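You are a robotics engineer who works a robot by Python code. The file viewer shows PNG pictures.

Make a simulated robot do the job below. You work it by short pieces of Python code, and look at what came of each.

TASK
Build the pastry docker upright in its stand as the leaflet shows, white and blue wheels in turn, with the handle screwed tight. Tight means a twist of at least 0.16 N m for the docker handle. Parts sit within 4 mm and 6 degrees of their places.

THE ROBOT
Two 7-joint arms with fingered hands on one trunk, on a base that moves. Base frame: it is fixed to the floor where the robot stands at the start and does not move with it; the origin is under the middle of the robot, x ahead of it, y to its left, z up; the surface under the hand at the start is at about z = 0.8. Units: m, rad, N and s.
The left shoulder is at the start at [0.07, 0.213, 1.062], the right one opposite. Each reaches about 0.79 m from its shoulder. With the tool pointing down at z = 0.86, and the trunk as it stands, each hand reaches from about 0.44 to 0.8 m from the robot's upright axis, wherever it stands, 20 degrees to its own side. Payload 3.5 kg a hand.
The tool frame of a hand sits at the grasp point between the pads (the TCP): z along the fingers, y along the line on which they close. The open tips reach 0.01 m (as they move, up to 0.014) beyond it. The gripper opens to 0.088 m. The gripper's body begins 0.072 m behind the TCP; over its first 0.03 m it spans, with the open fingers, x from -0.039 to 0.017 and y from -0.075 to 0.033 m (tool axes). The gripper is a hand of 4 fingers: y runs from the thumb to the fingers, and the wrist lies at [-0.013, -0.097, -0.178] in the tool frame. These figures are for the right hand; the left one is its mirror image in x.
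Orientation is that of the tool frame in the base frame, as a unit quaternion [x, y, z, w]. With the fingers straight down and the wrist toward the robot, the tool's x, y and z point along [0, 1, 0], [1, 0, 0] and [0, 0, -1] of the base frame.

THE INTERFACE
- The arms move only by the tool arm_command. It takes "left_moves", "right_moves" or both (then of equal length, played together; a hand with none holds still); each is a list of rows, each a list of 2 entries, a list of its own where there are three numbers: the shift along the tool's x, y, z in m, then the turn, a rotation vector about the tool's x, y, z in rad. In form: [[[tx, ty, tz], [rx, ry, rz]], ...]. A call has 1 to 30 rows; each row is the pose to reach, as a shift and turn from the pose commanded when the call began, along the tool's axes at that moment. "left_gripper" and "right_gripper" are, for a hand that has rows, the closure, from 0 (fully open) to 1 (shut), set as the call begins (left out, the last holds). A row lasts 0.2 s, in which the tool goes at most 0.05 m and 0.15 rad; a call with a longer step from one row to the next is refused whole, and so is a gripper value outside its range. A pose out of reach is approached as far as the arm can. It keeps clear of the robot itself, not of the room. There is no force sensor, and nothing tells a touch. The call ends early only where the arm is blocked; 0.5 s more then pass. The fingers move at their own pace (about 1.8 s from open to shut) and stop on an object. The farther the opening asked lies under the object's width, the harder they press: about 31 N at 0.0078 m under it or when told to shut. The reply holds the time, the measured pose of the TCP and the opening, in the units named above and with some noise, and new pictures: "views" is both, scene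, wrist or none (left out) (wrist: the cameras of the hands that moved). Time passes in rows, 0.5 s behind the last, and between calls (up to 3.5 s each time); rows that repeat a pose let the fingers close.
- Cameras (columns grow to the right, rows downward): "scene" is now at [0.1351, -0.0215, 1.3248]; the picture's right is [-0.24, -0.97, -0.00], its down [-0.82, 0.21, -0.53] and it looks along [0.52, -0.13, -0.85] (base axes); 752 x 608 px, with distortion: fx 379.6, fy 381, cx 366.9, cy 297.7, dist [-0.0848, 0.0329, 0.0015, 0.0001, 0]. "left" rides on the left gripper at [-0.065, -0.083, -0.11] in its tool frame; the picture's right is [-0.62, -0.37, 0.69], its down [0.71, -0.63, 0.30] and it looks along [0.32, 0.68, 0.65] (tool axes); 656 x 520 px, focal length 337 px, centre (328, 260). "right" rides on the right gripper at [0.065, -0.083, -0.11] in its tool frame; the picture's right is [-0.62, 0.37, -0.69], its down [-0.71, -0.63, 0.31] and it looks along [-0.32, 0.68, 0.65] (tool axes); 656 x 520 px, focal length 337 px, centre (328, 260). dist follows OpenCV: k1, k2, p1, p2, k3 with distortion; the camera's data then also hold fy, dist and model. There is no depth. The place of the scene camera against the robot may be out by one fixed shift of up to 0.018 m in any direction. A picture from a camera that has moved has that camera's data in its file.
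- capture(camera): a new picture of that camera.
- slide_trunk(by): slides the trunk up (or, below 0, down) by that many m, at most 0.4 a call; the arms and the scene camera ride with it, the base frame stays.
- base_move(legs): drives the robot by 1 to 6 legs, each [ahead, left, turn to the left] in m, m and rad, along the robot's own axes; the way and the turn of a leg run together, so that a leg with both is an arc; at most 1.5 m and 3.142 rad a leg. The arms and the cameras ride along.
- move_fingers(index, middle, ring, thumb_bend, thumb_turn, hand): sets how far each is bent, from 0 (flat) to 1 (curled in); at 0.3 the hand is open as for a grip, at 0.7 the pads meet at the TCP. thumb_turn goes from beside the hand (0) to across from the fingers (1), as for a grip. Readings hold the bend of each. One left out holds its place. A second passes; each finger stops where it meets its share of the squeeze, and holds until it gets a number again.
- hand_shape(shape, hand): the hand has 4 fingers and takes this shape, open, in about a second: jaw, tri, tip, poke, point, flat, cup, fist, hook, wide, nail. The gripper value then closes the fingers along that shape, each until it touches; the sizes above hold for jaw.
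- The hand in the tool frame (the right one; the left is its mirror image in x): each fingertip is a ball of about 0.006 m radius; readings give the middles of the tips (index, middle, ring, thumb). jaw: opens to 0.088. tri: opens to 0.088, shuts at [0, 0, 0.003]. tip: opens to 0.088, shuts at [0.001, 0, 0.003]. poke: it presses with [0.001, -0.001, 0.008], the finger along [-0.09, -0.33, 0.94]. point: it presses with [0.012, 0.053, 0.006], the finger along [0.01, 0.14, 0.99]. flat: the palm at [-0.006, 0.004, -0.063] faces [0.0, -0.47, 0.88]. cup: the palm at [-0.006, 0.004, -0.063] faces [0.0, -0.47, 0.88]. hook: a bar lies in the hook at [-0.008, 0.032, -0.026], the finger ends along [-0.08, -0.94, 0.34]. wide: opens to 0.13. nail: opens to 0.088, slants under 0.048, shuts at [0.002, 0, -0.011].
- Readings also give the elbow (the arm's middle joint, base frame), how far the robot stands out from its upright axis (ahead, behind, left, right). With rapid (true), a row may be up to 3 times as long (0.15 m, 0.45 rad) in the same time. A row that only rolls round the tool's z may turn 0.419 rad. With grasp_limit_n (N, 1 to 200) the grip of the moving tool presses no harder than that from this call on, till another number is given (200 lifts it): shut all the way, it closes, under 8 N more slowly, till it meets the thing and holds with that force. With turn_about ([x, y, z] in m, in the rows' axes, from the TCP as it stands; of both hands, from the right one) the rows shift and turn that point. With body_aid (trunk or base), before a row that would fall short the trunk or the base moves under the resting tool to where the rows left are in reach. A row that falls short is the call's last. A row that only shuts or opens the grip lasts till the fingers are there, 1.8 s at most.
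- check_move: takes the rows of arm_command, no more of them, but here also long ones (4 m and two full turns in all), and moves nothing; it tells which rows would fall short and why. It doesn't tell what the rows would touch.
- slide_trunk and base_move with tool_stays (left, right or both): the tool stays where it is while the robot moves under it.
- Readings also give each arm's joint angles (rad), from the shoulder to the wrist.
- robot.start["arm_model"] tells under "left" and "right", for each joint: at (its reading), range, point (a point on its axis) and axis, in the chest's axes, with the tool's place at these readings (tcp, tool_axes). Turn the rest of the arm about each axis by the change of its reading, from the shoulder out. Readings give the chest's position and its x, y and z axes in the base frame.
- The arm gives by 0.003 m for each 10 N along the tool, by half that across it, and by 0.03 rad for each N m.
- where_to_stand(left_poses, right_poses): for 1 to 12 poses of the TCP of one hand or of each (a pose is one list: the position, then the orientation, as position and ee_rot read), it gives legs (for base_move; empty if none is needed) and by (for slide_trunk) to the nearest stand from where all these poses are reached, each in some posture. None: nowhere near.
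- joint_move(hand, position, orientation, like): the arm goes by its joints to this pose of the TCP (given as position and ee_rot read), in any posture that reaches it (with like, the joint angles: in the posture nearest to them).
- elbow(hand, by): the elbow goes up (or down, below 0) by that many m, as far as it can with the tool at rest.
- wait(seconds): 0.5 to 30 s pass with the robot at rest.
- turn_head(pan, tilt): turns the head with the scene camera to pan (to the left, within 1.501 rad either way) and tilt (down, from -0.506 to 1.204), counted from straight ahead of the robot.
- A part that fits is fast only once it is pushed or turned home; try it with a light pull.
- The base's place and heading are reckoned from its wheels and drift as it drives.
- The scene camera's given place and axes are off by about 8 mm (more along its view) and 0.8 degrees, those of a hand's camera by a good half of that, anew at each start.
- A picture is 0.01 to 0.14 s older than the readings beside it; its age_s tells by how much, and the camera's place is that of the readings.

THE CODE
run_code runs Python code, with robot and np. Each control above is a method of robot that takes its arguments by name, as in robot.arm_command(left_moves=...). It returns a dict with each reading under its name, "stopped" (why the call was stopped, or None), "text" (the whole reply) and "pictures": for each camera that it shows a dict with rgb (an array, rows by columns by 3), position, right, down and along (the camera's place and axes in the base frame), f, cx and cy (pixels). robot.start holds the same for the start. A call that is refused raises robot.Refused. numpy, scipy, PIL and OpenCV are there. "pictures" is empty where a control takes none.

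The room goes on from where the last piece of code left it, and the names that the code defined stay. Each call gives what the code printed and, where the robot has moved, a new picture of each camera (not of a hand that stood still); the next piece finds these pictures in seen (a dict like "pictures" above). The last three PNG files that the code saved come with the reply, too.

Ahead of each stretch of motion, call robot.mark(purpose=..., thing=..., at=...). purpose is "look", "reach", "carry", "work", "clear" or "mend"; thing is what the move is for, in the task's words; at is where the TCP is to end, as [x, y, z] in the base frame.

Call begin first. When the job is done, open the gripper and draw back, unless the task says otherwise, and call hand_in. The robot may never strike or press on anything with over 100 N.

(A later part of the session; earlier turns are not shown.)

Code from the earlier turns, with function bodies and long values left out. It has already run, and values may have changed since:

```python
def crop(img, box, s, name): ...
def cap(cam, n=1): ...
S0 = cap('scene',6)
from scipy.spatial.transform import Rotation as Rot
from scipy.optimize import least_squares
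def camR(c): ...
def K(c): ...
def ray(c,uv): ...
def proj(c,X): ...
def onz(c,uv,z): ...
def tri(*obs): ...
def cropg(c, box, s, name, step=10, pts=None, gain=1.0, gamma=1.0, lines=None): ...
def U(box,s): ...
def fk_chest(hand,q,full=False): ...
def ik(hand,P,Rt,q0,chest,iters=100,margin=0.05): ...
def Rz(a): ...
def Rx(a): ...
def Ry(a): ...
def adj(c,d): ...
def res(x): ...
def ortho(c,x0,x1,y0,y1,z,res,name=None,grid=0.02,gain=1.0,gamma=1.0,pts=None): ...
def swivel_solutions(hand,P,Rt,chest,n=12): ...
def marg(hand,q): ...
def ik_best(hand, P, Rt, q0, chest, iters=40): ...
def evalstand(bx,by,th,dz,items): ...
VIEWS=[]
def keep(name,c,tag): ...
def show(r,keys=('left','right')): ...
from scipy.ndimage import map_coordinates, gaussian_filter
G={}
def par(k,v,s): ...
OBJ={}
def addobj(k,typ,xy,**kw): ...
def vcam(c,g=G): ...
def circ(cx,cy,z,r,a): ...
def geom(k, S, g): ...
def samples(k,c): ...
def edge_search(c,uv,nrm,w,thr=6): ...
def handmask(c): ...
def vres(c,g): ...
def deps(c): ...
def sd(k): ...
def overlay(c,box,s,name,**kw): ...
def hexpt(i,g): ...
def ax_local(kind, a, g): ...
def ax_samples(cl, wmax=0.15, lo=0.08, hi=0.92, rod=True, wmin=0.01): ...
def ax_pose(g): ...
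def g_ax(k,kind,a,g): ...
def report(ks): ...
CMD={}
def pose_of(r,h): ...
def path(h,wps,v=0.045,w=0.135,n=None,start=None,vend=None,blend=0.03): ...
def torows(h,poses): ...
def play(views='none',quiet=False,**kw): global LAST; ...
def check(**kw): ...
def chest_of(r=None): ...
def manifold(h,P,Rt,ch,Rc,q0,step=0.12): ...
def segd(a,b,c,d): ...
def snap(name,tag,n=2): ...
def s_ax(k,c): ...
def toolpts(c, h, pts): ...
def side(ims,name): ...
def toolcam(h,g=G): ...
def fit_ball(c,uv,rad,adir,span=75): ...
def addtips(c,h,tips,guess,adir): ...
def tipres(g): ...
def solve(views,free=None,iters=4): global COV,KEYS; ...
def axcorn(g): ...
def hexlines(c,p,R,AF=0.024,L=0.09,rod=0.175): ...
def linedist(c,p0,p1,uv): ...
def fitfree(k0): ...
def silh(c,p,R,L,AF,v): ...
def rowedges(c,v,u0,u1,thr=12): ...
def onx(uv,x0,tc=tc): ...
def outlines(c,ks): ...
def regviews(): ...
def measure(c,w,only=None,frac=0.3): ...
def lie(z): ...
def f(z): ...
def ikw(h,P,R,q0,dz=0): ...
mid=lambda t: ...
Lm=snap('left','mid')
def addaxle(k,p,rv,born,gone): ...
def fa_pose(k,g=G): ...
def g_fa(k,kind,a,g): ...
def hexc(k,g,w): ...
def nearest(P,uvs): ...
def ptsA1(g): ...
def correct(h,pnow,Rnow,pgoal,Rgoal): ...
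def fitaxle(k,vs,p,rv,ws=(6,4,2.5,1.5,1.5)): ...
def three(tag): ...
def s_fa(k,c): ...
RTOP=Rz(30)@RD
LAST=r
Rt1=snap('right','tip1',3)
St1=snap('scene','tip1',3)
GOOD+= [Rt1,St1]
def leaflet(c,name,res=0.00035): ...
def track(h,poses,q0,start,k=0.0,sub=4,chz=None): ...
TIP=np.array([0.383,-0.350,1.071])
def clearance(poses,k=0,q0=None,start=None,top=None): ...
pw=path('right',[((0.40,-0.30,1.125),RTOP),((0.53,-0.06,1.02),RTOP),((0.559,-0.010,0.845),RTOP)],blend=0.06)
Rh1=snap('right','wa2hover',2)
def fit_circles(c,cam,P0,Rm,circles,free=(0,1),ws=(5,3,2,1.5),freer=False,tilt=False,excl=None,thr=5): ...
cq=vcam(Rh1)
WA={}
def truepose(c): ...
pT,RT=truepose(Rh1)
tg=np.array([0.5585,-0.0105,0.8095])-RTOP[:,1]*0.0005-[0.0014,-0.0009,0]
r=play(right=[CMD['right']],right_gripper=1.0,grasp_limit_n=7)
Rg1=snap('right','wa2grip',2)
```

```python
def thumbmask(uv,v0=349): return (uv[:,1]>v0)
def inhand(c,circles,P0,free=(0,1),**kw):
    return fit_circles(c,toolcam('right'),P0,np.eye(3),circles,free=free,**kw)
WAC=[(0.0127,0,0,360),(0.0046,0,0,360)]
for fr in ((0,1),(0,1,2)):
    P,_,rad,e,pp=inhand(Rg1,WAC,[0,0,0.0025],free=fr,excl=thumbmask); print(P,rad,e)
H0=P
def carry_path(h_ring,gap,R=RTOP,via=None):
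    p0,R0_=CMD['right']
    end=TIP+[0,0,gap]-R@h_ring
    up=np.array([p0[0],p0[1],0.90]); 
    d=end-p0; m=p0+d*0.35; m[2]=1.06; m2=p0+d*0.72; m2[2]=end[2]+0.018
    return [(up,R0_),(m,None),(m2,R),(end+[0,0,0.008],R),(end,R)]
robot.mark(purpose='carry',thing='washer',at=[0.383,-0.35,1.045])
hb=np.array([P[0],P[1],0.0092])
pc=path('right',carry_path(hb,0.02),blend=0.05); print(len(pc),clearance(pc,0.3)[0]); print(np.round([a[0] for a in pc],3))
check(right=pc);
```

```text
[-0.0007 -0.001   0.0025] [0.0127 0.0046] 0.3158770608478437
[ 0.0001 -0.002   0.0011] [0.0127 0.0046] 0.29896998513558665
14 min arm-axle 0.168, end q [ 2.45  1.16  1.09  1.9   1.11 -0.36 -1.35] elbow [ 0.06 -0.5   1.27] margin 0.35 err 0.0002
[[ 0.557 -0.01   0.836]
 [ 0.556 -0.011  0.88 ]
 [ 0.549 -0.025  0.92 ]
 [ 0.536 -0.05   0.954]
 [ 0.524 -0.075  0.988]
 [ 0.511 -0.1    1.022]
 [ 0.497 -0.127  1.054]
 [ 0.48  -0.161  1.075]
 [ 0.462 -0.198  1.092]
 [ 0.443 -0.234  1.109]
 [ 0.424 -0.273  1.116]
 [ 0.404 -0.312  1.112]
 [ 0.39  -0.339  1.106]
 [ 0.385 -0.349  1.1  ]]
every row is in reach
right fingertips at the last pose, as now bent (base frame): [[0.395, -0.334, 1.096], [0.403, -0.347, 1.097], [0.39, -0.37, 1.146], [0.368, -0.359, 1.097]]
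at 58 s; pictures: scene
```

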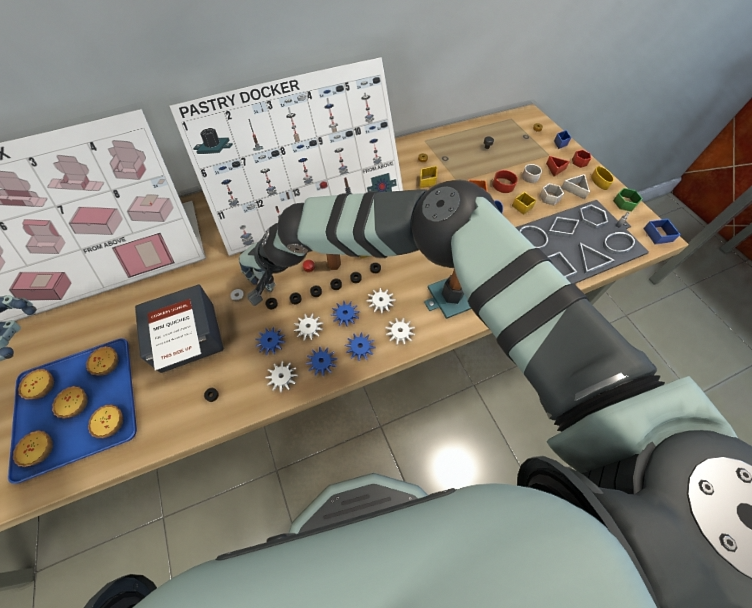

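```python
r=play(right=pc)
Rc1=snap('right','wa2top',2); Sc1=snap('scene','wa2top',3)
for c in (Rc1,Sc1): c['skip']=('wa1','wa2')
OBJ['A7']['gone']=1e9
def localfit(cs,ws=(5,3,2,1.5)):
    own=lambda n: any(n.startswith(f"v{c['vid']}_") for c in cs)
    for w in ws:
        for c in cs: measure(c,w,frac=0.2)
        solve(cs,free=own,iters=2)
localfit([Rc1,Sc1])
pT,RT=truepose(Rc1); print('true-cmd',pT-CMD['right'][0],Rot.from_matrix(RT@CMD['right'][1].T).as_rotvec())
for fr in ((0,1),(0,1,2)):
    P,_,rad,e,pp=inhand(Rc1,WAC,[0,0,0.0025],free=fr,excl=thumbmask); print(P,rad,e,'world',pT+RT@P)
overlay(Rc1,(0,150,400,420),3.4,'a.png',gain=1.2)
cropg(Rc1,(230,280,350,380),10,'b.png',gain=1.3,pts=np.r_[pp,[proj(vcam(Rc1),TIP)]])
cropg(Sc1,(455,150,535,230),12,'c.png',gain=1.2,pts=[proj(vcam(Sc1),TIP),proj(vcam(Sc1),pT+RT@P)])
```

```text
right t 61.2 at [ 0.3849 -0.3518  1.1007] err mm [ 0.1 -2.7  0.5] rot mrad [-3. -1. -2.] w 0.0173 q [2.466, 1.171, 1.087, 1.904, 1.126, -0.363, -1.363] elb [0.0581, -0.5016, 1.2648] chest z 1.1681
true-cmd [-0.0008 -0.0028  0.001 ] [-0.0005  0.0018 -0.0035]
[-0.0018  0.0014  0.0025] [0.0127 0.0046] 0.9085068482608342 world [ 0.3861 -0.3527  1.0987]
[-0.0063  0.0074  0.0109] [0.0127 0.0046] 0.8088350505410061 world [ 0.3936 -0.3536  1.0903]
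at 61 s; pictures: scene, right, a.png, b.png, c.png
```

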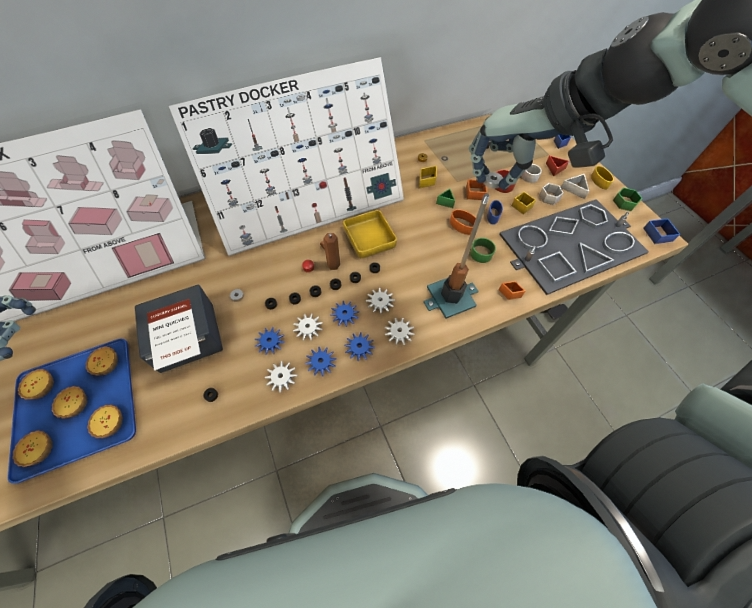

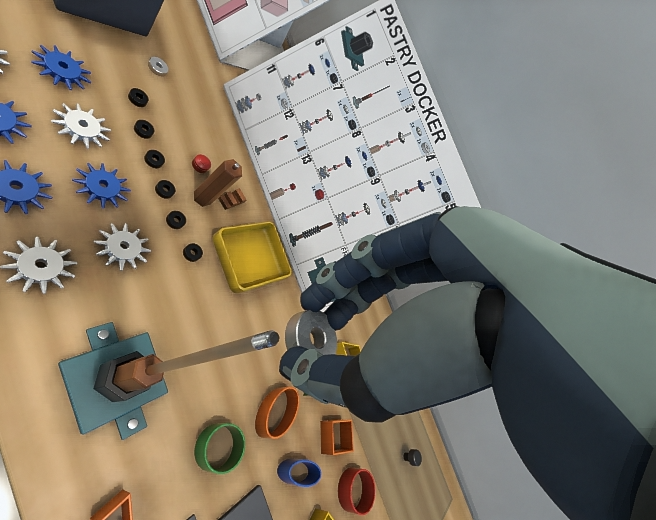

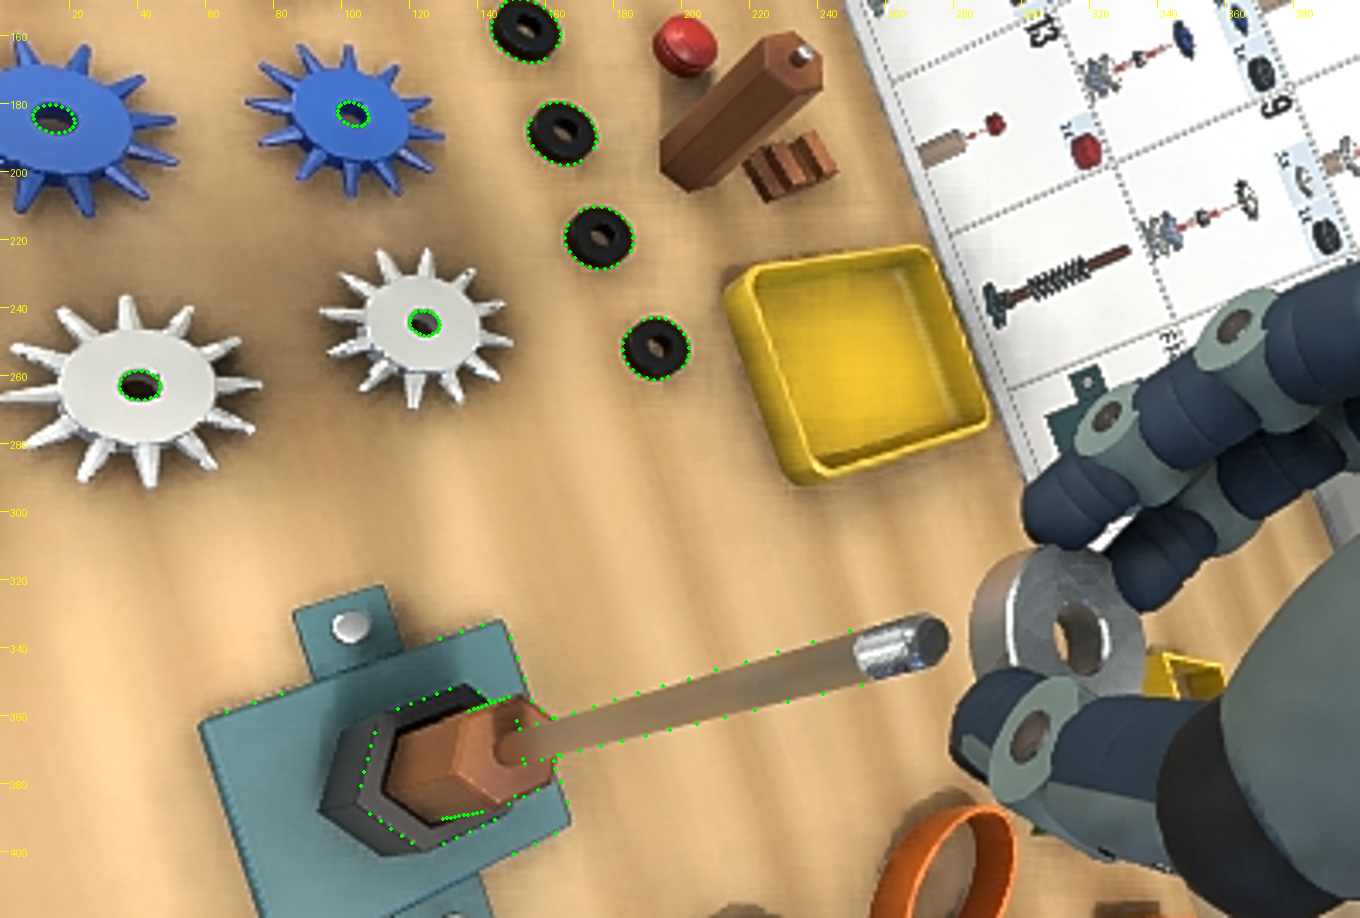

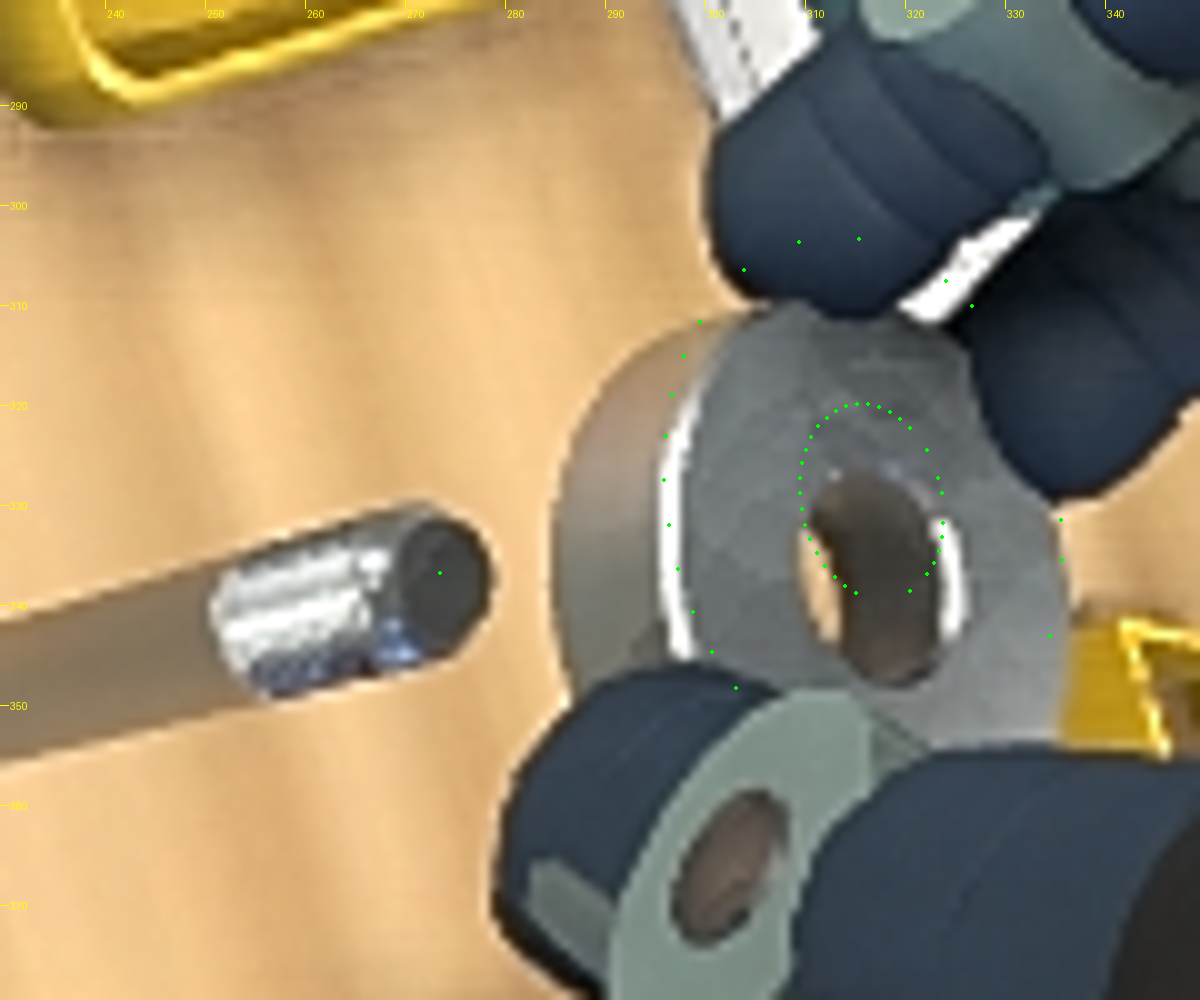

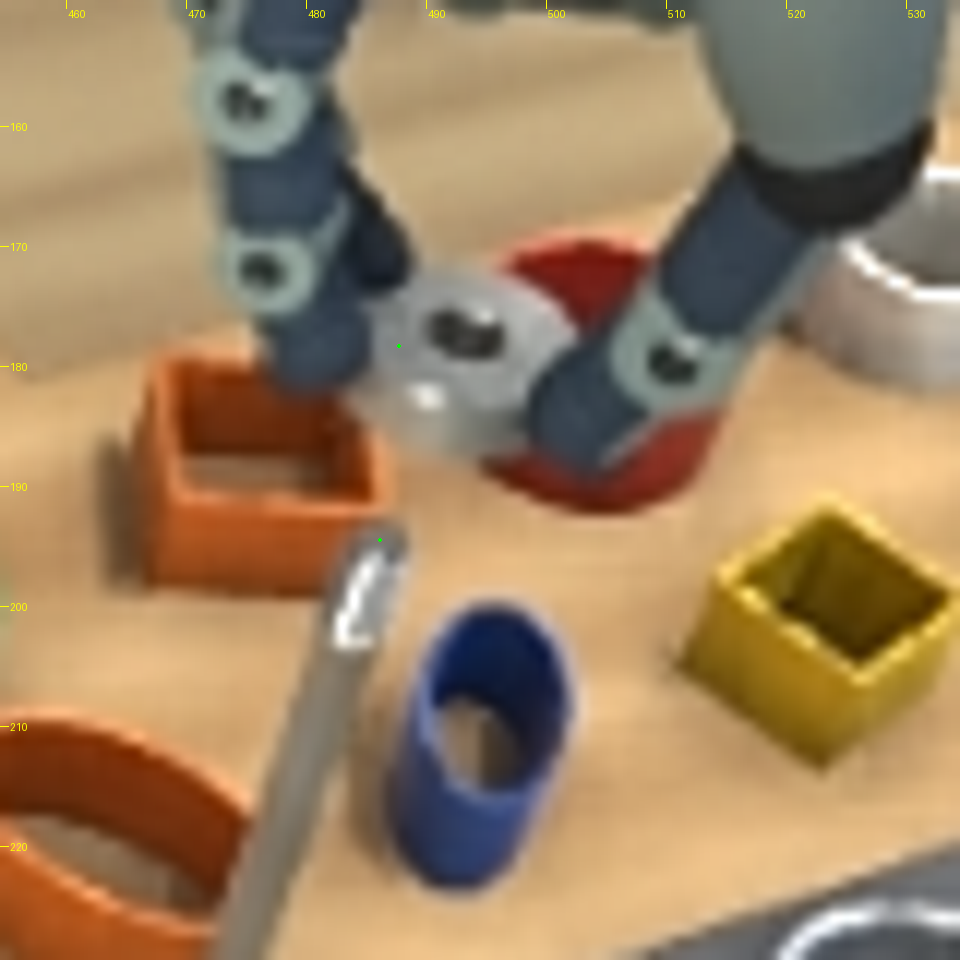

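```python
print(LAST['right_fingertips'],LAST['right_bend'])
tc=toolcam('right'); ub=U((230,280),10)
top_pts=[ub(*a) for a in [(690,400),(668,470),(665,540),(678,630),(740,325),(800,298),(1062,520),(1071,590),(1066,680),(1058,738)]]
bot_pts=[ub(*a) for a in [(570,700),(555,620),(551,540),(560,450),(600,380),(660,330)]]
hole_pts=[ub(*a) for a in [(800,545),(808,500),(850,468),(890,465),(935,505),(962,570),(960,630),(935,675),(895,690),(840,660),(806,600)]]
def cdist(cam,P,Rm,r_,hh,uvs):
    a=np.linspace(0,2*np.pi,720); E=proj(cam,np.c_[r_*np.cos(a),r_*np.sin(a),np.full(720,hh)]@Rm.T+P); ce=E.mean(0); o=[]
    for uv in uvs:
        j=np.linalg.norm(E-uv,axis=1).argmin(); t=E[(j+1)%719]-E[j-1 if j else 718]; t/=np.linalg.norm(t); o.append((np.array(uv)-E[j])@[-t[1],t[0]])
    return np.array(o)
def f(z,scene=True):
    P=z[:3]; Rm=Rot.from_rotvec([z[3],z[4],0]).as_matrix()
    r=[cdist(tc,P,Rm,0.0127,0,top_pts),cdist(tc,P,Rm,0.013,z[5],bot_pts),cdist(tc,P,Rm,0.0048,0,hole_pts),[(z[5]-0.007)/0.001]]
    if scene: r.append((proj(vcam(Sc1),pT+RT@P)-(493.2,177.2))/0.4)
    return np.concatenate(r)
for sc_ in (False,True):
    s=least_squares(f,[0,-0.002,0.002,0,0,0.007],args=(sc_,),x_scale=[.001,.001,.001,.05,.05,.001],diff_step=None); print(s.x,np.round(s.fun,1))
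z=s.x; Pw=z[:3]; Rw=Rot.from_rotvec([z[3],z[4],0]).as_matrix()
a=np.linspace(0,2*np.pi,60); C=lambda r_,hh:proj(tc,np.c_[r_*np.cos(a),r_*np.sin(a),np.full(60,hh)]@Rw.T+Pw)
cropg(Rc1,(260,280,360,380),10,'b.png',gain=1.3,lines=[C(0.0127,0),C(0.013,z[5]),C(0.0048,0),C(0.0048,z[5])])
```

```text
[[0.0077, 0.0119, 0.0021], [-0.0078, 0.0152, 0.0042], [-0.0214, -0.0038, -0.0535], [0.0, -0.0172, 0.0021]] [0.64, 0.62, 1.0, 0.6, 1.0]
[-0.0025 -0.0021  0.0013  0.0506  0.0418  0.0069] [-0.  -0.2 -0.   0.2 -0.   0.7 -0.1  0.2  0.6  0.2  0.2  0.4  0.2 -0.6 -0.3 -0.  -0.4 -0.7  0.1 -0.3 -0.3 -0.6 -0.7 -0.5 -0.2  0.  -0.3 -0.1]
[-0.0039 -0.0003  0.0036  0.0335  0.0244  0.0073] [-0.1 -0.2  0.   0.2 -0.3  0.4  0.   0.3  0.6 -0.   0.1  0.4  0.2 -0.7 -0.5 -0.4 -0.3 -0.6  0.2 -0.2 -0.2 -0.6 -0.8 -0.9 -0.7 -0.2 -0.3  0.3  0.6  0.7]
at 61 s; pictures: b.png
```

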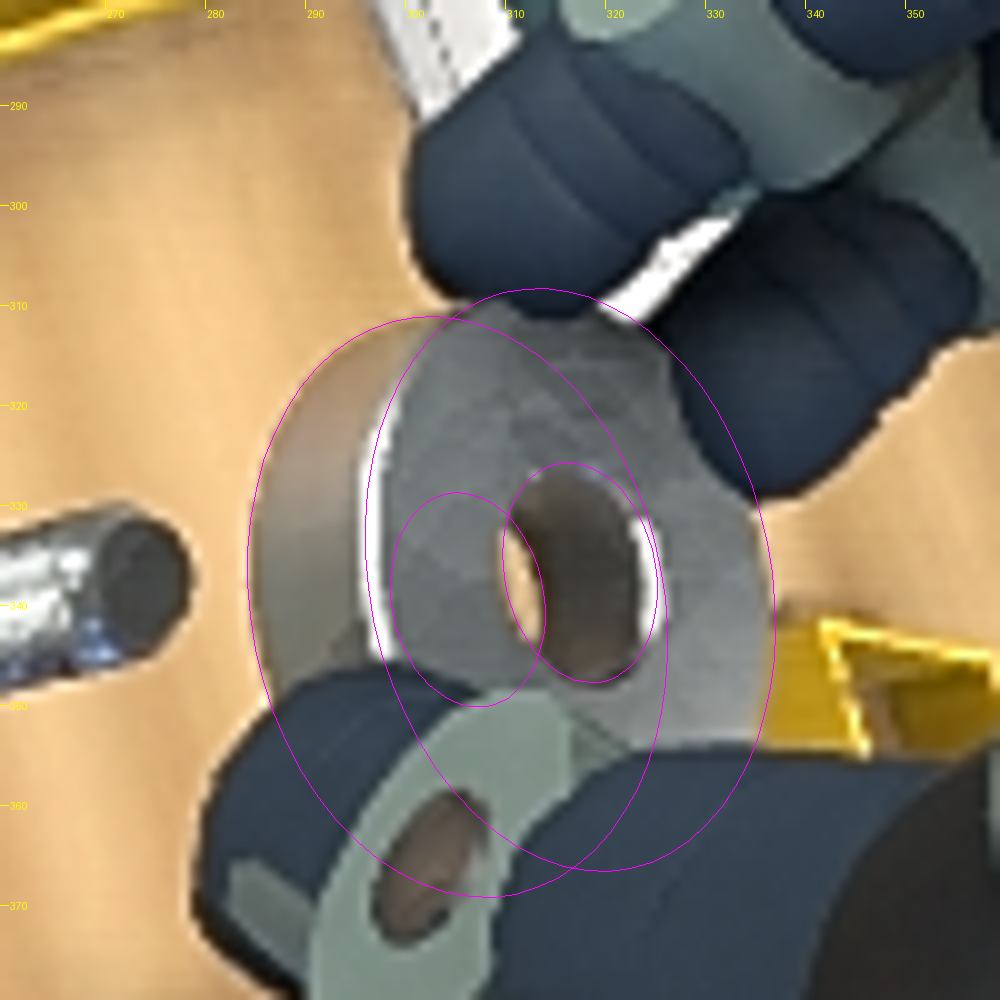

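```python
r=robot.wait(seconds=0.5); LAST=r
print(r['time_s'],np.array(r['right_position'])-CMD['right'][0],r['right_fingertips'],r['right_gripper_width'])
Rc2=snap('right','wa2top2',2); Sc2=snap('scene','wa2top2',3)
for c in (Rc2,Sc2): c['skip']=('wa1','wa2')
localfit([Rc2,Sc2])
pT,RT=truepose(Rc2); print('true-cmd',pT-CMD['right'][0],Rot.from_matrix(RT@CMD['right'][1].T).as_rotvec())
cropg(Rc2,(240,280,360,380),10,'b.png',gain=1.3,lines=[C(0.0127,0),C(0.013,z[5]),C(0.0048,0)],pts=[proj(vcam(Rc2),TIP)])
```

```text
61.7 [ 0.0002 -0.0027  0.0008] [[0.0077, 0.0119, 0.0021], [-0.0078, 0.0152, 0.0042], [-0.0214, -0.0038, -0.0535], [0.0, -0.0172, 0.0021]] 0.0173
true-cmd [-0.0007 -0.0028  0.0013] [-0.0006  0.0022 -0.0045]
at 62 s; pictures: scene, b.png
```

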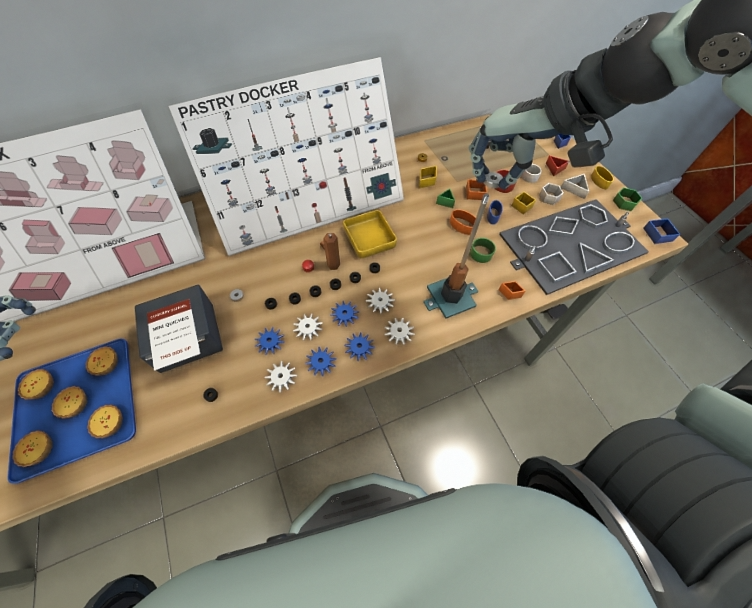

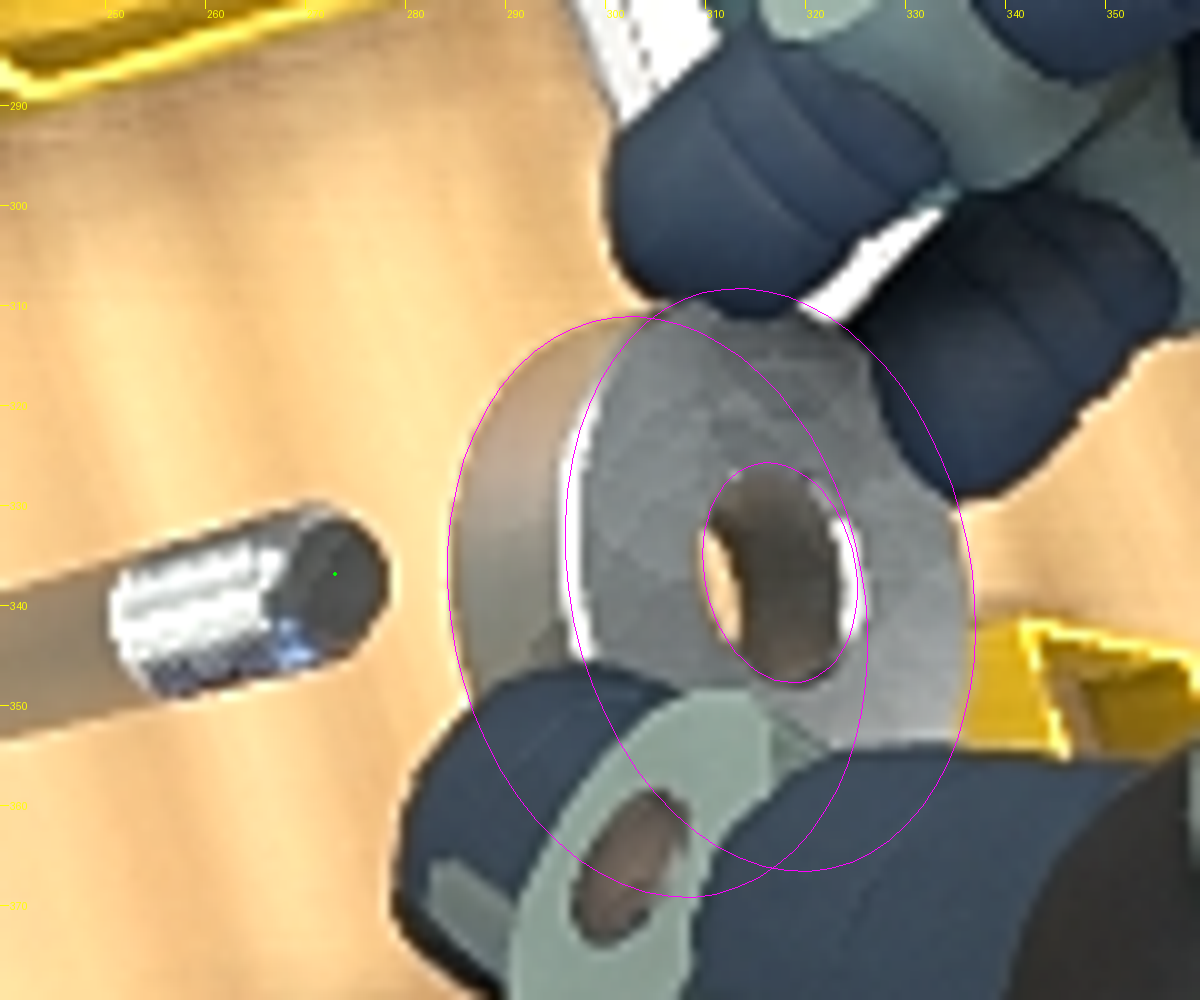

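```python
hb=np.array([-0.0032,-0.0013,0.0097])
wb=pT+RT@hb; d=TIP+[0,0,0.0035]-wb; print(wb,d)
p0,R0_=CMD['right']
robot.mark(purpose='carry',thing='washer',at=[0.383,-0.35,1.045])
r=play(right=[(p0+d*[0.7,0.7,0.35],R0_),(p0+d*[1,1,0.75],R0_),(p0+d,R0_)])
Rc3=snap('right','wa2top3',2); Sc3=snap('scene','wa2top3',3)
for c in (Rc3,Sc3): c['skip']=('wa1','wa2')
localfit([Rc3,Sc3])
pT,RT=truepose(Rc3); print('true-cmd',pT-CMD['right'][0],Rot.from_matrix(RT@CMD['right'][1].T).as_rotvec(),'ring-tip',pT+RT@hb-TIP)
cropg(Rc3,(240,280,360,380),10,'b.png',gain=1.3,lines=[C(0.0127,0),C(0.013,z[5]),C(0.0048,0),C(0.0048,z[5]),proj(vcam(Rc3),[TIP,TIP-[0,0,0.05]])],pts=[proj(vcam(Rc3),TIP)])
cropg(Sc3,(455,160,525,230),12,'c.png',gain=1.2,pts=[proj(vcam(Sc3),TIP+[0,0,0.0105]),proj(vcam(Sc3),pT+RT@(hb-[0,0,0.007]))])
```

```text
[ 0.3845 -0.3553  1.0918] [-0.0015  0.0053 -0.0173]
right t 63.2 at [ 0.3823 -0.3453  1.0832] err mm [-0.9 -1.5  0.3] rot mrad [-2.  1. -3.] w 0.0173 q [2.436, 1.187, 1.073, 1.953, 1.084, -0.316, -1.339] elb [0.0576, -0.506, 1.2641] chest z 1.1681
true-cmd [ 0.0001 -0.0016  0.0002] [-0.0009  0.0028 -0.0046] ring-tip [0.0008 0.0012 0.0024]
at 63 s; pictures: scene, right, b.png, c.png
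```

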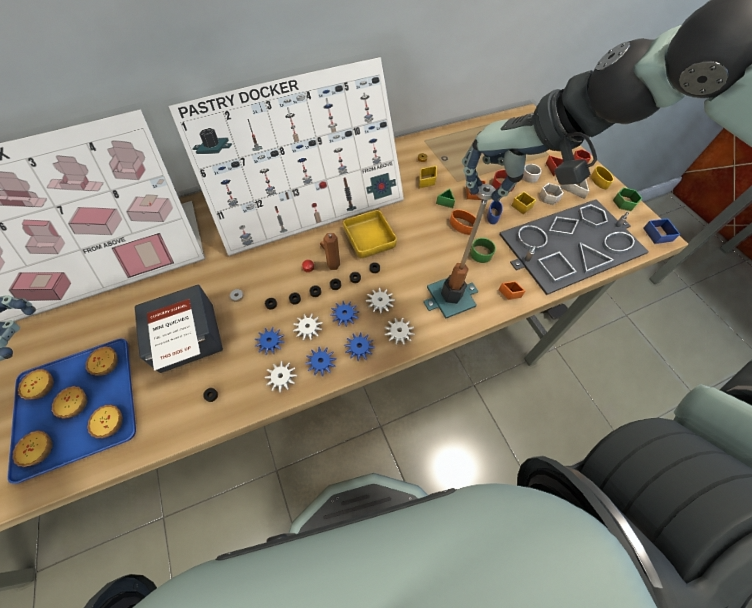

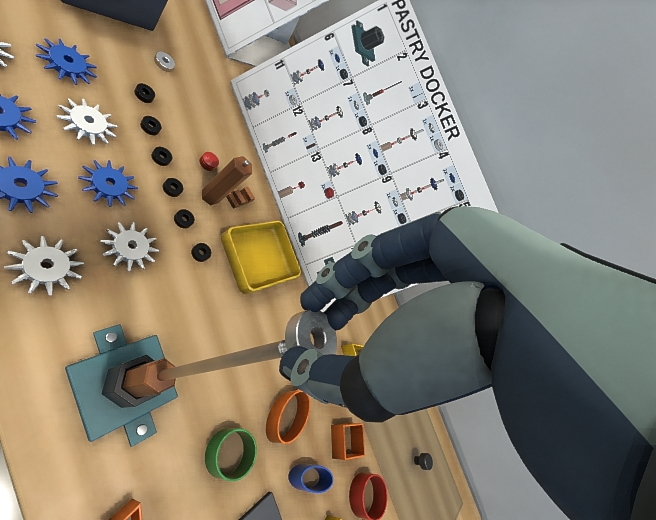

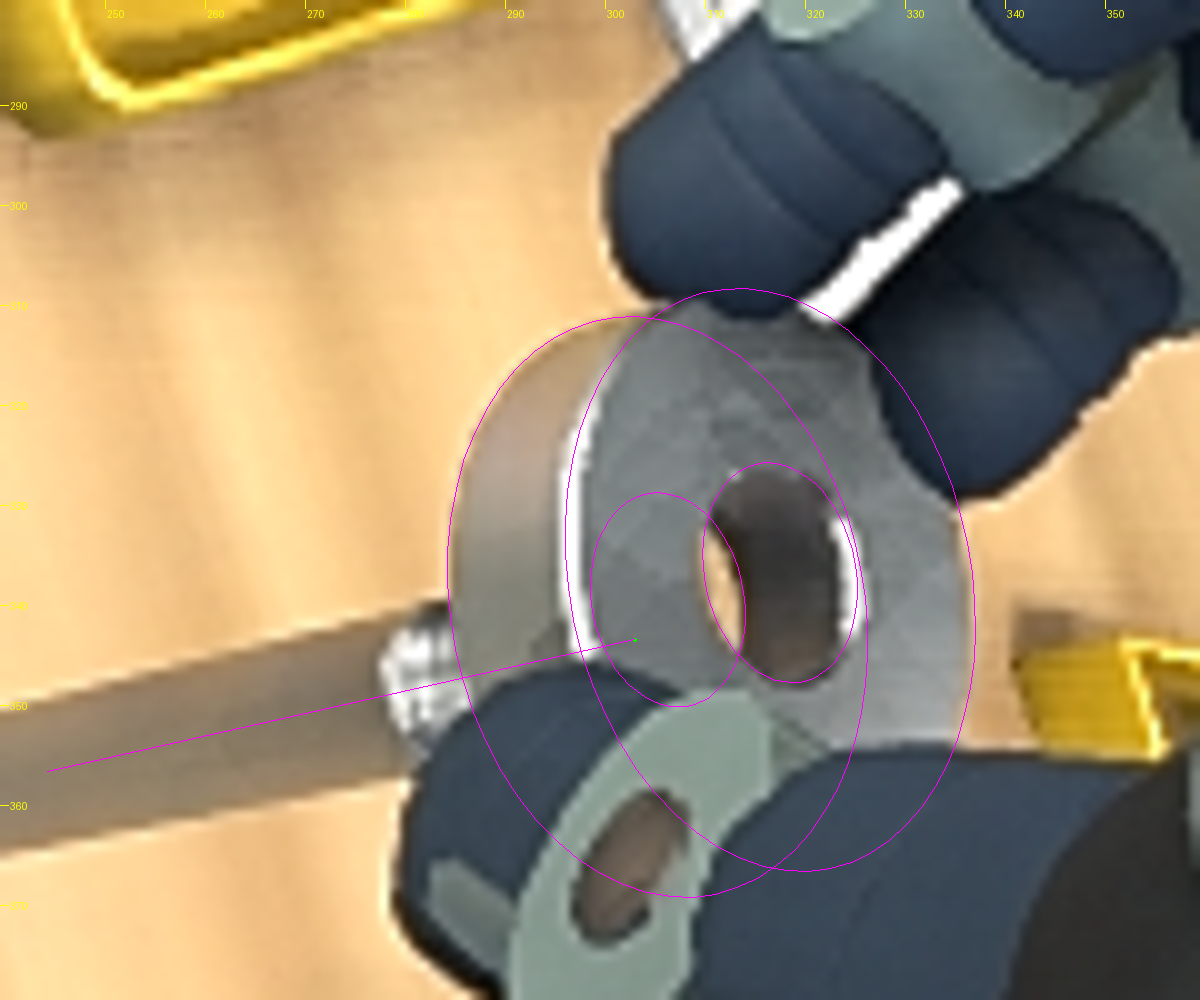

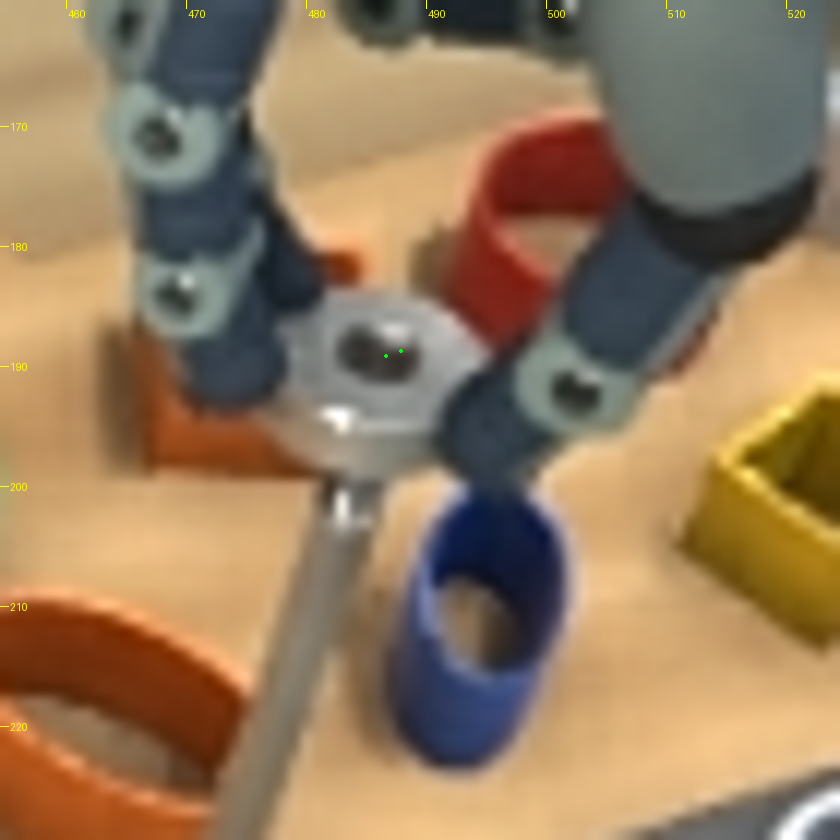

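```python
def rod_rel(c,zb=None,verbose=True):
    """lateral residual of the rod and the apparent height of the thread's lower edge"""
    q=vcam(c); d=q['position'][:2]-TIP[:2]; ac=np.degrees(np.arctan2(d[1],d[0]))
    P,_,rad,e,pp=fit_circles(c,q,TIP-[0,0,0.0135],np.eye(3),[(0.004,0,ac-55,ac+55)],free=(2,),ws=(4,2.5,1.5))
    return P[2]-TIP[2],e,pp
for c in (Rt1,Rc1,Rc2,Rc3):
    print(c['tag'],rod_rel(c)[:2])
    if c is not Rc3:
        q=vcam(c); d=q['position'][:2]-TIP[:2]; ac=np.degrees(np.arctan2(d[1],d[0]))
        print('    top',fit_circles(c,q,TIP,np.eye(3),[(0.003,0,ac+100,ac+260)],free=(0,1),ws=(3,2,1.5),freer=True)[:3:2])
localfit([Rc3]); print([round(1000*sd(f"v{Rc3['vid']}_{i}"),2) for i in range(6)],[round(1000*G[f"v{Rc3['vid']}_{i}"],2) for i in range(6)])
```

```text
tip1 (np.float64(-0.013430694410025978), np.float64(0.3513032596734657))
    top (array([ 0.3834, -0.3498,  1.071 ]), array([0.003]))
wa2top (np.float64(-0.013734503115167218), np.float64(0.28602623418366513))
    top (array([ 0.3831, -0.3503,  1.071 ]), array([0.003]))
wa2top2 (np.float64(-0.013770121955697157), np.float64(0.1334709721883099))
    top (array([ 0.3832, -0.3503,  1.071 ]), array([0.003]))
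wa2top3 (np.float64(-0.013429714835577533), np.float64(0.12561105185602073))
[np.float64(0.34), np.float64(0.22), np.float64(0.25), np.float64(0.54), np.float64(0.89), np.float64(0.46)] [np.float64(-1.33), np.float64(-0.24), np.float64(-0.06), np.float64(-1.13), np.float64(0.97), np.float64(1.14)]
at 63 s; pictures: none, as the robot has not moved
```

```python
p0,R0_=CMD['right']; d=np.array([-0.0007,-0.0011,0])
r=play(right=[(p0+d,R0_),(p0+d-[0,0,0.002],R0_),(p0+d-[0,0,0.005],R0_),(p0+d-[0,0,0.008],R0_)])
Rc4=snap('right','wa2top4',2); Rc4['skip']=('wa1','wa2'); localfit([Rc4])
pT,RT=truepose(Rc4); print('true-cmd',pT-CMD['right'][0],'ring-tip',pT+RT@hb-TIP, r['right_fingertips'])
cropg(Rc4,(240,280,360,380),10,'b.png',gain=1.3,lines=[C(0.0127,0),C(0.013,z[5]),C(0.0048,0)],pts=[proj(vcam(Rc4),TIP)])
```

```text
right t 64.5 at [ 0.3833 -0.3467  1.0757] err mm [ 0.8 -1.8  0.8] rot mrad [-2.  1. -3.] w 0.0182 q [2.426, 1.197, 1.065, 1.967, 1.072, -0.3, -1.34] elb [0.0559, -0.509, 1.2541] chest z 1.1681
true-cmd [-0.0004 -0.0006  0.0009] ring-tip [-0.0004  0.0011 -0.0049] [[0.007, 0.0112, 0.0028], [-0.0074, 0.0142, 0.0034], [-0.0214, -0.0038, -0.0535], [0.0, -0.0172, 0.0021]]
at 64 s; pictures: scene, right, b.png
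```

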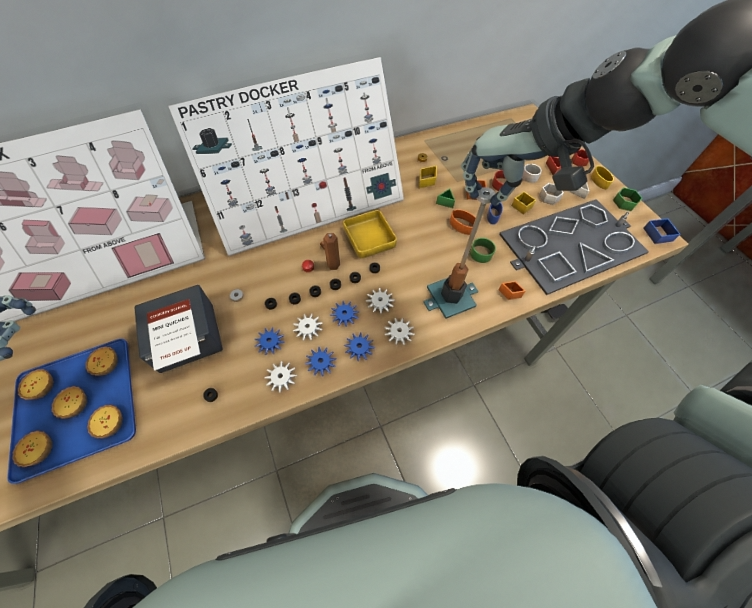

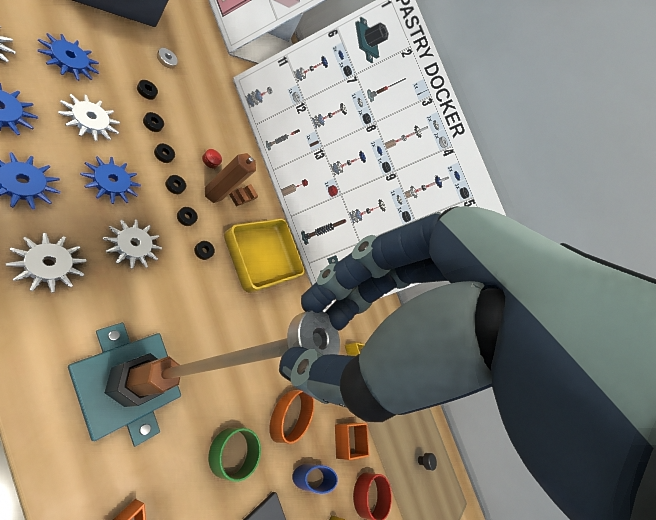

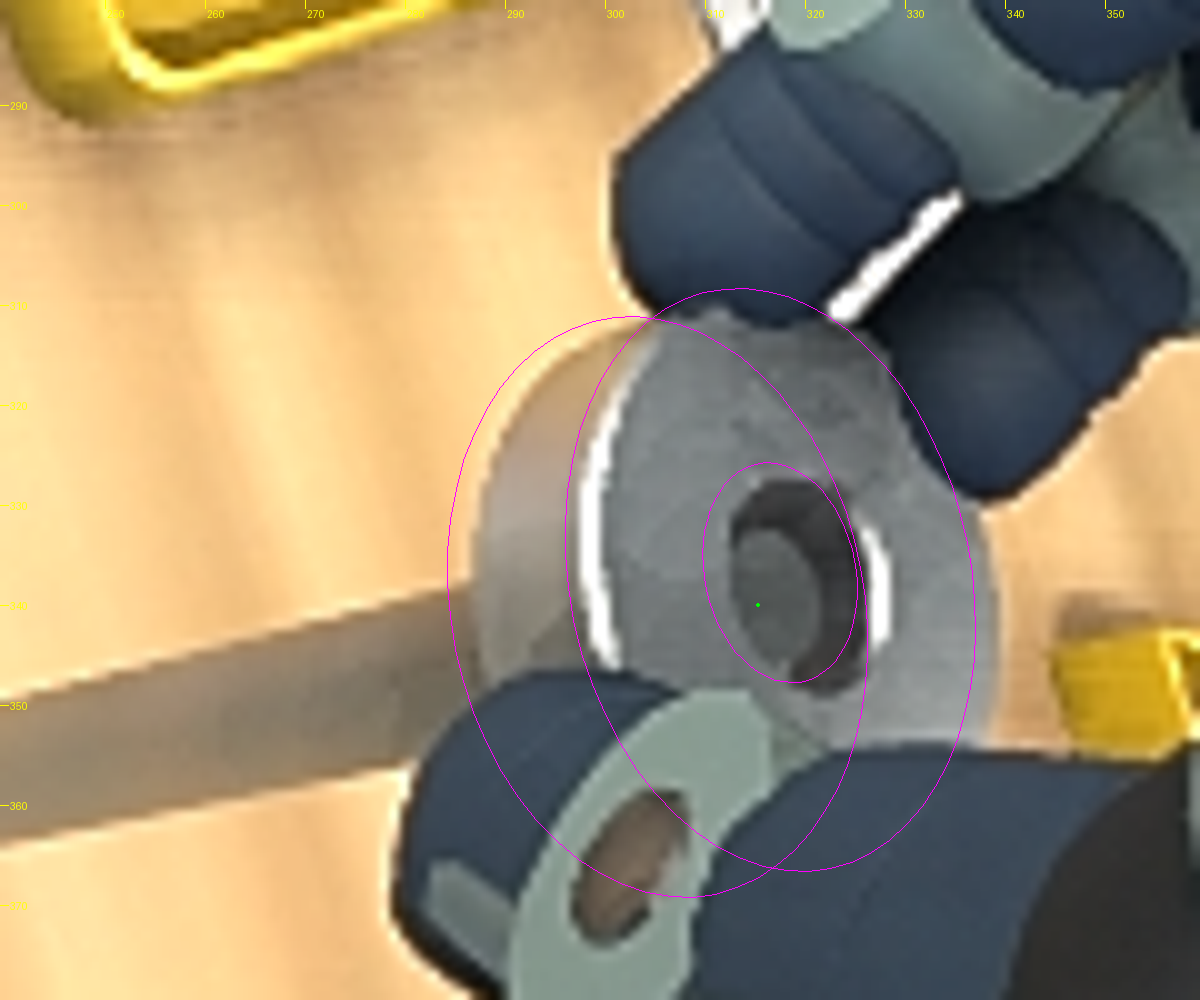

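```python
p0,R0_=CMD['right']
r=play(right=path('right',[(p0+[0.0004,-0.0007,-0.030],R0_)],v=0.01))
robot.mark(purpose='clear',thing='washer',at=[0.383,-0.35,1.10])
r=play(right=[CMD['right']],right_gripper=0.55)
Rc5=snap('right','wa2rel',2); Sc5=snap('scene','wa2rel',3); Rc5['M']=[]; Sc5['M']=[]
side([cropg(Rc5,(80,280,380,470),3,None,gain=1.3,step=20),cropg(Sc5,(430,180,520,320),5,None,gain=1.3,step=20)],'a.png')
```

```text
right t 65.8 at [ 0.3825 -0.3446  1.0447] err mm [-0.4  1.  -0.2] rot mrad [-3. -1. -3.] w 0.0185 q [2.374, 1.225, 1.028, 2.005, 1.009, -0.236, -1.353] elb [0.0564, -0.5081, 1.2476] chest z 1.1681
right t 67.3 at [ 0.3825 -0.3445  1.045 ] err mm [-0.4  1.1  0.1] rot mrad [-3. -1. -3.] w 0.0392 q [2.374, 1.225, 1.028, 2.005, 1.009, -0.236, -1.353] elb [0.054, -0.5069, 1.2461] chest z 1.1681
at 67 s; pictures: scene, right, a.png
```

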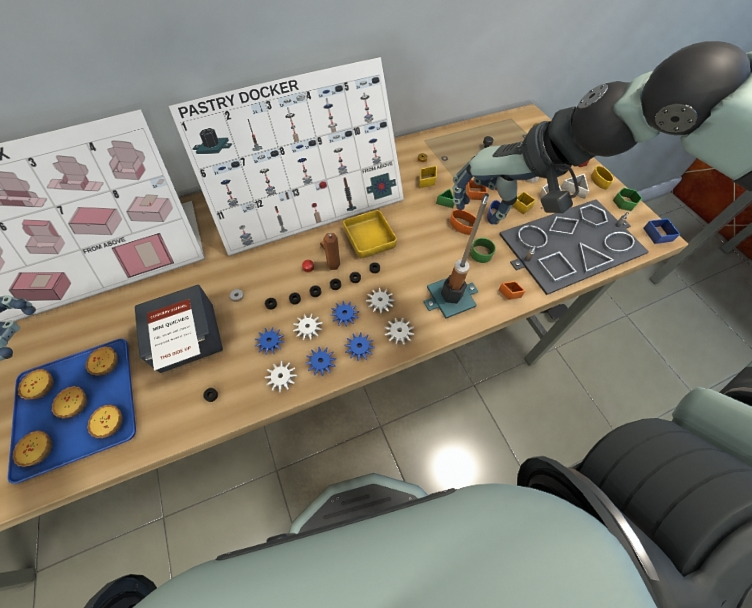

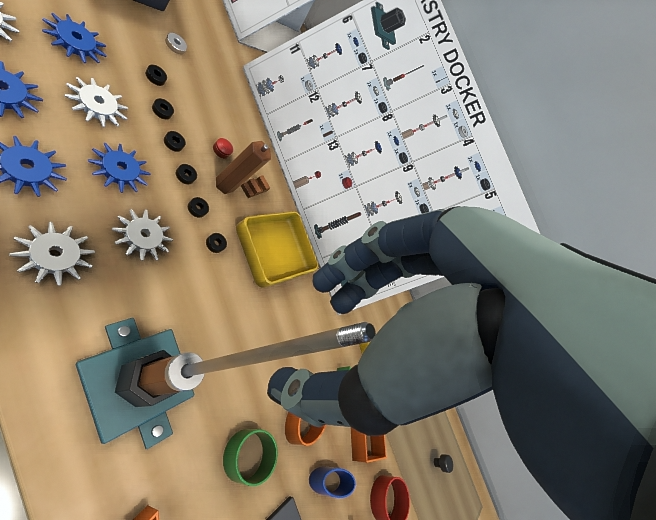

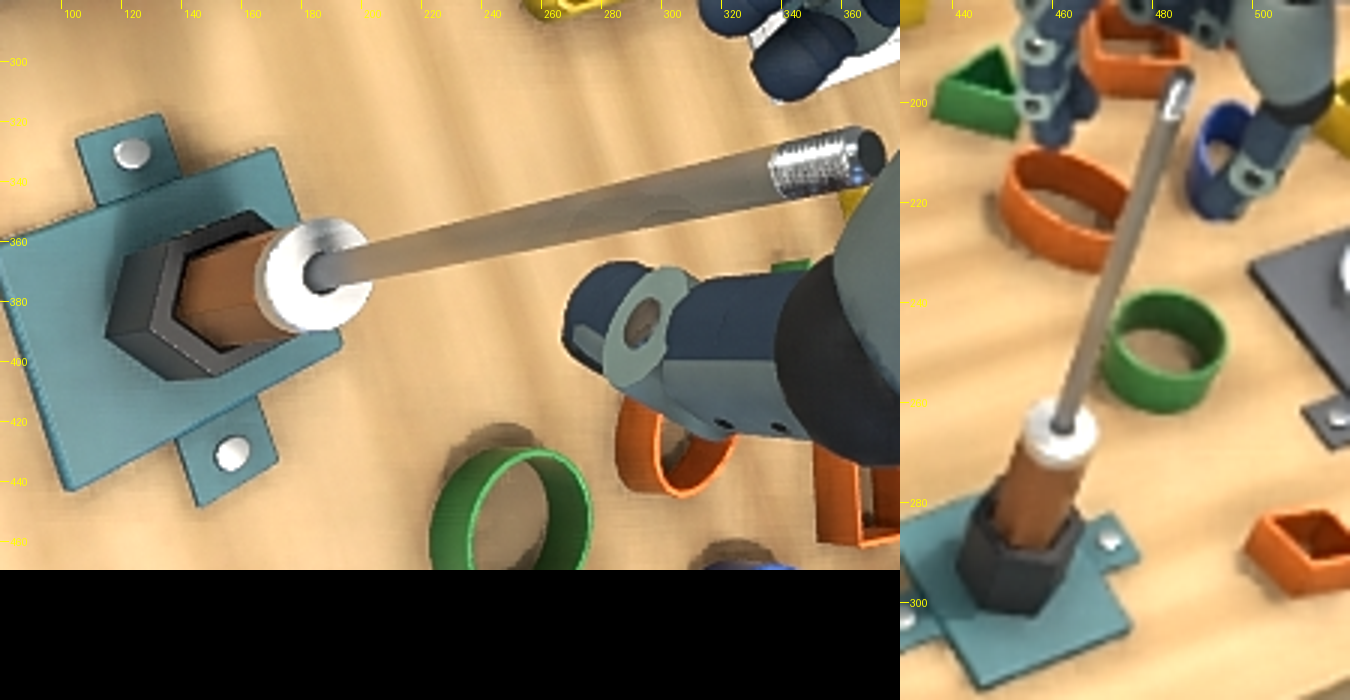

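```python
OBJ['wa2']['gone']=0
def phase(c,k,cam=None,P=None,Rm=np.eye(3),excl=None):
    cam=cam or vcam(c); P=np.array([G[k+'x'],G[k+'y'],G['zt']+0.0052]) if P is None else P
    a=np.linspace(0,2*np.pi,360,endpoint=False); acc=0
    for r_ in (0.021,0.023,0.025):
        uv=proj(cam,np.c_[r_*np.cos(a),r_*np.sin(a),0*a]@Rm.T+P)
        if uv.min()<0 or uv[:,0].max()>c['rgb'].shape[1]-1 or uv[:,1].max()>c['rgb'].shape[0]-1: return None
        v=np.stack([map_coordinates(np.asarray(c['rgb'][...,ch],float),[uv[:,1],uv[:,0]],order=1) for ch in (0,2)])
        s_=(v[1]-v[0])/(v[0]+v[1]+1); w_=np.ones(360) if excl is None else ~excl(uv)
        acc+=((s_-np.average(s_,weights=w_))*w_*np.exp(12j*a)).sum()
    return np.degrees(np.angle(acc))/12
PH={}
for k in ('w1','w2','w3','w4','b1','b2','b3','b4'):
    v=[phase(c,k) for c in (S0,St1,Rt1,Rc1,Rc3,VIEWS[8],Lm)]; v=[a for a in v if a is not None]
    PH[k]=np.degrees(np.angle(np.exp(12j*np.radians(v)).sum()))/12; print(k,np.round(v,1),round(PH[k],1),np.round([G[k+'x'],G[k+'y']],4))
ortho(vcam(Rc3),0.315,0.465,-0.26,-0.10,0.8055,0.00015,'a.png',grid=0.01)
```

```text
w1 [11.1 11.2] 11.2 [0.353  0.0098]
w2 [-4.9 -5.  -4.9 -4.8 -5.  -4.9] -4.9 [ 0.4279 -0.065 ]
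w3 [8.9 9.  9.  8.9 9.1 9.1] 9.0 [ 0.4281 -0.2146]
w4 [-7.9 -7.8 -7.8 -7.7 -7.9] -7.8 [ 0.353  -0.2209]
b1 [0.9 1.1 1.3 1.2 1.1 1.1] 1.1 [0.4279 0.0099]
b2 [-13.  -12.9] -12.9 [ 0.353  -0.0651]
b3 [2.9 3.1] 3.0 [ 0.3531 -0.14  ]
b4 [ 14.9 -14.9 -14.9 -14.9 -14.9  15. ] -15.0 [ 0.4281 -0.1399]
at 67 s; pictures: a.png
```

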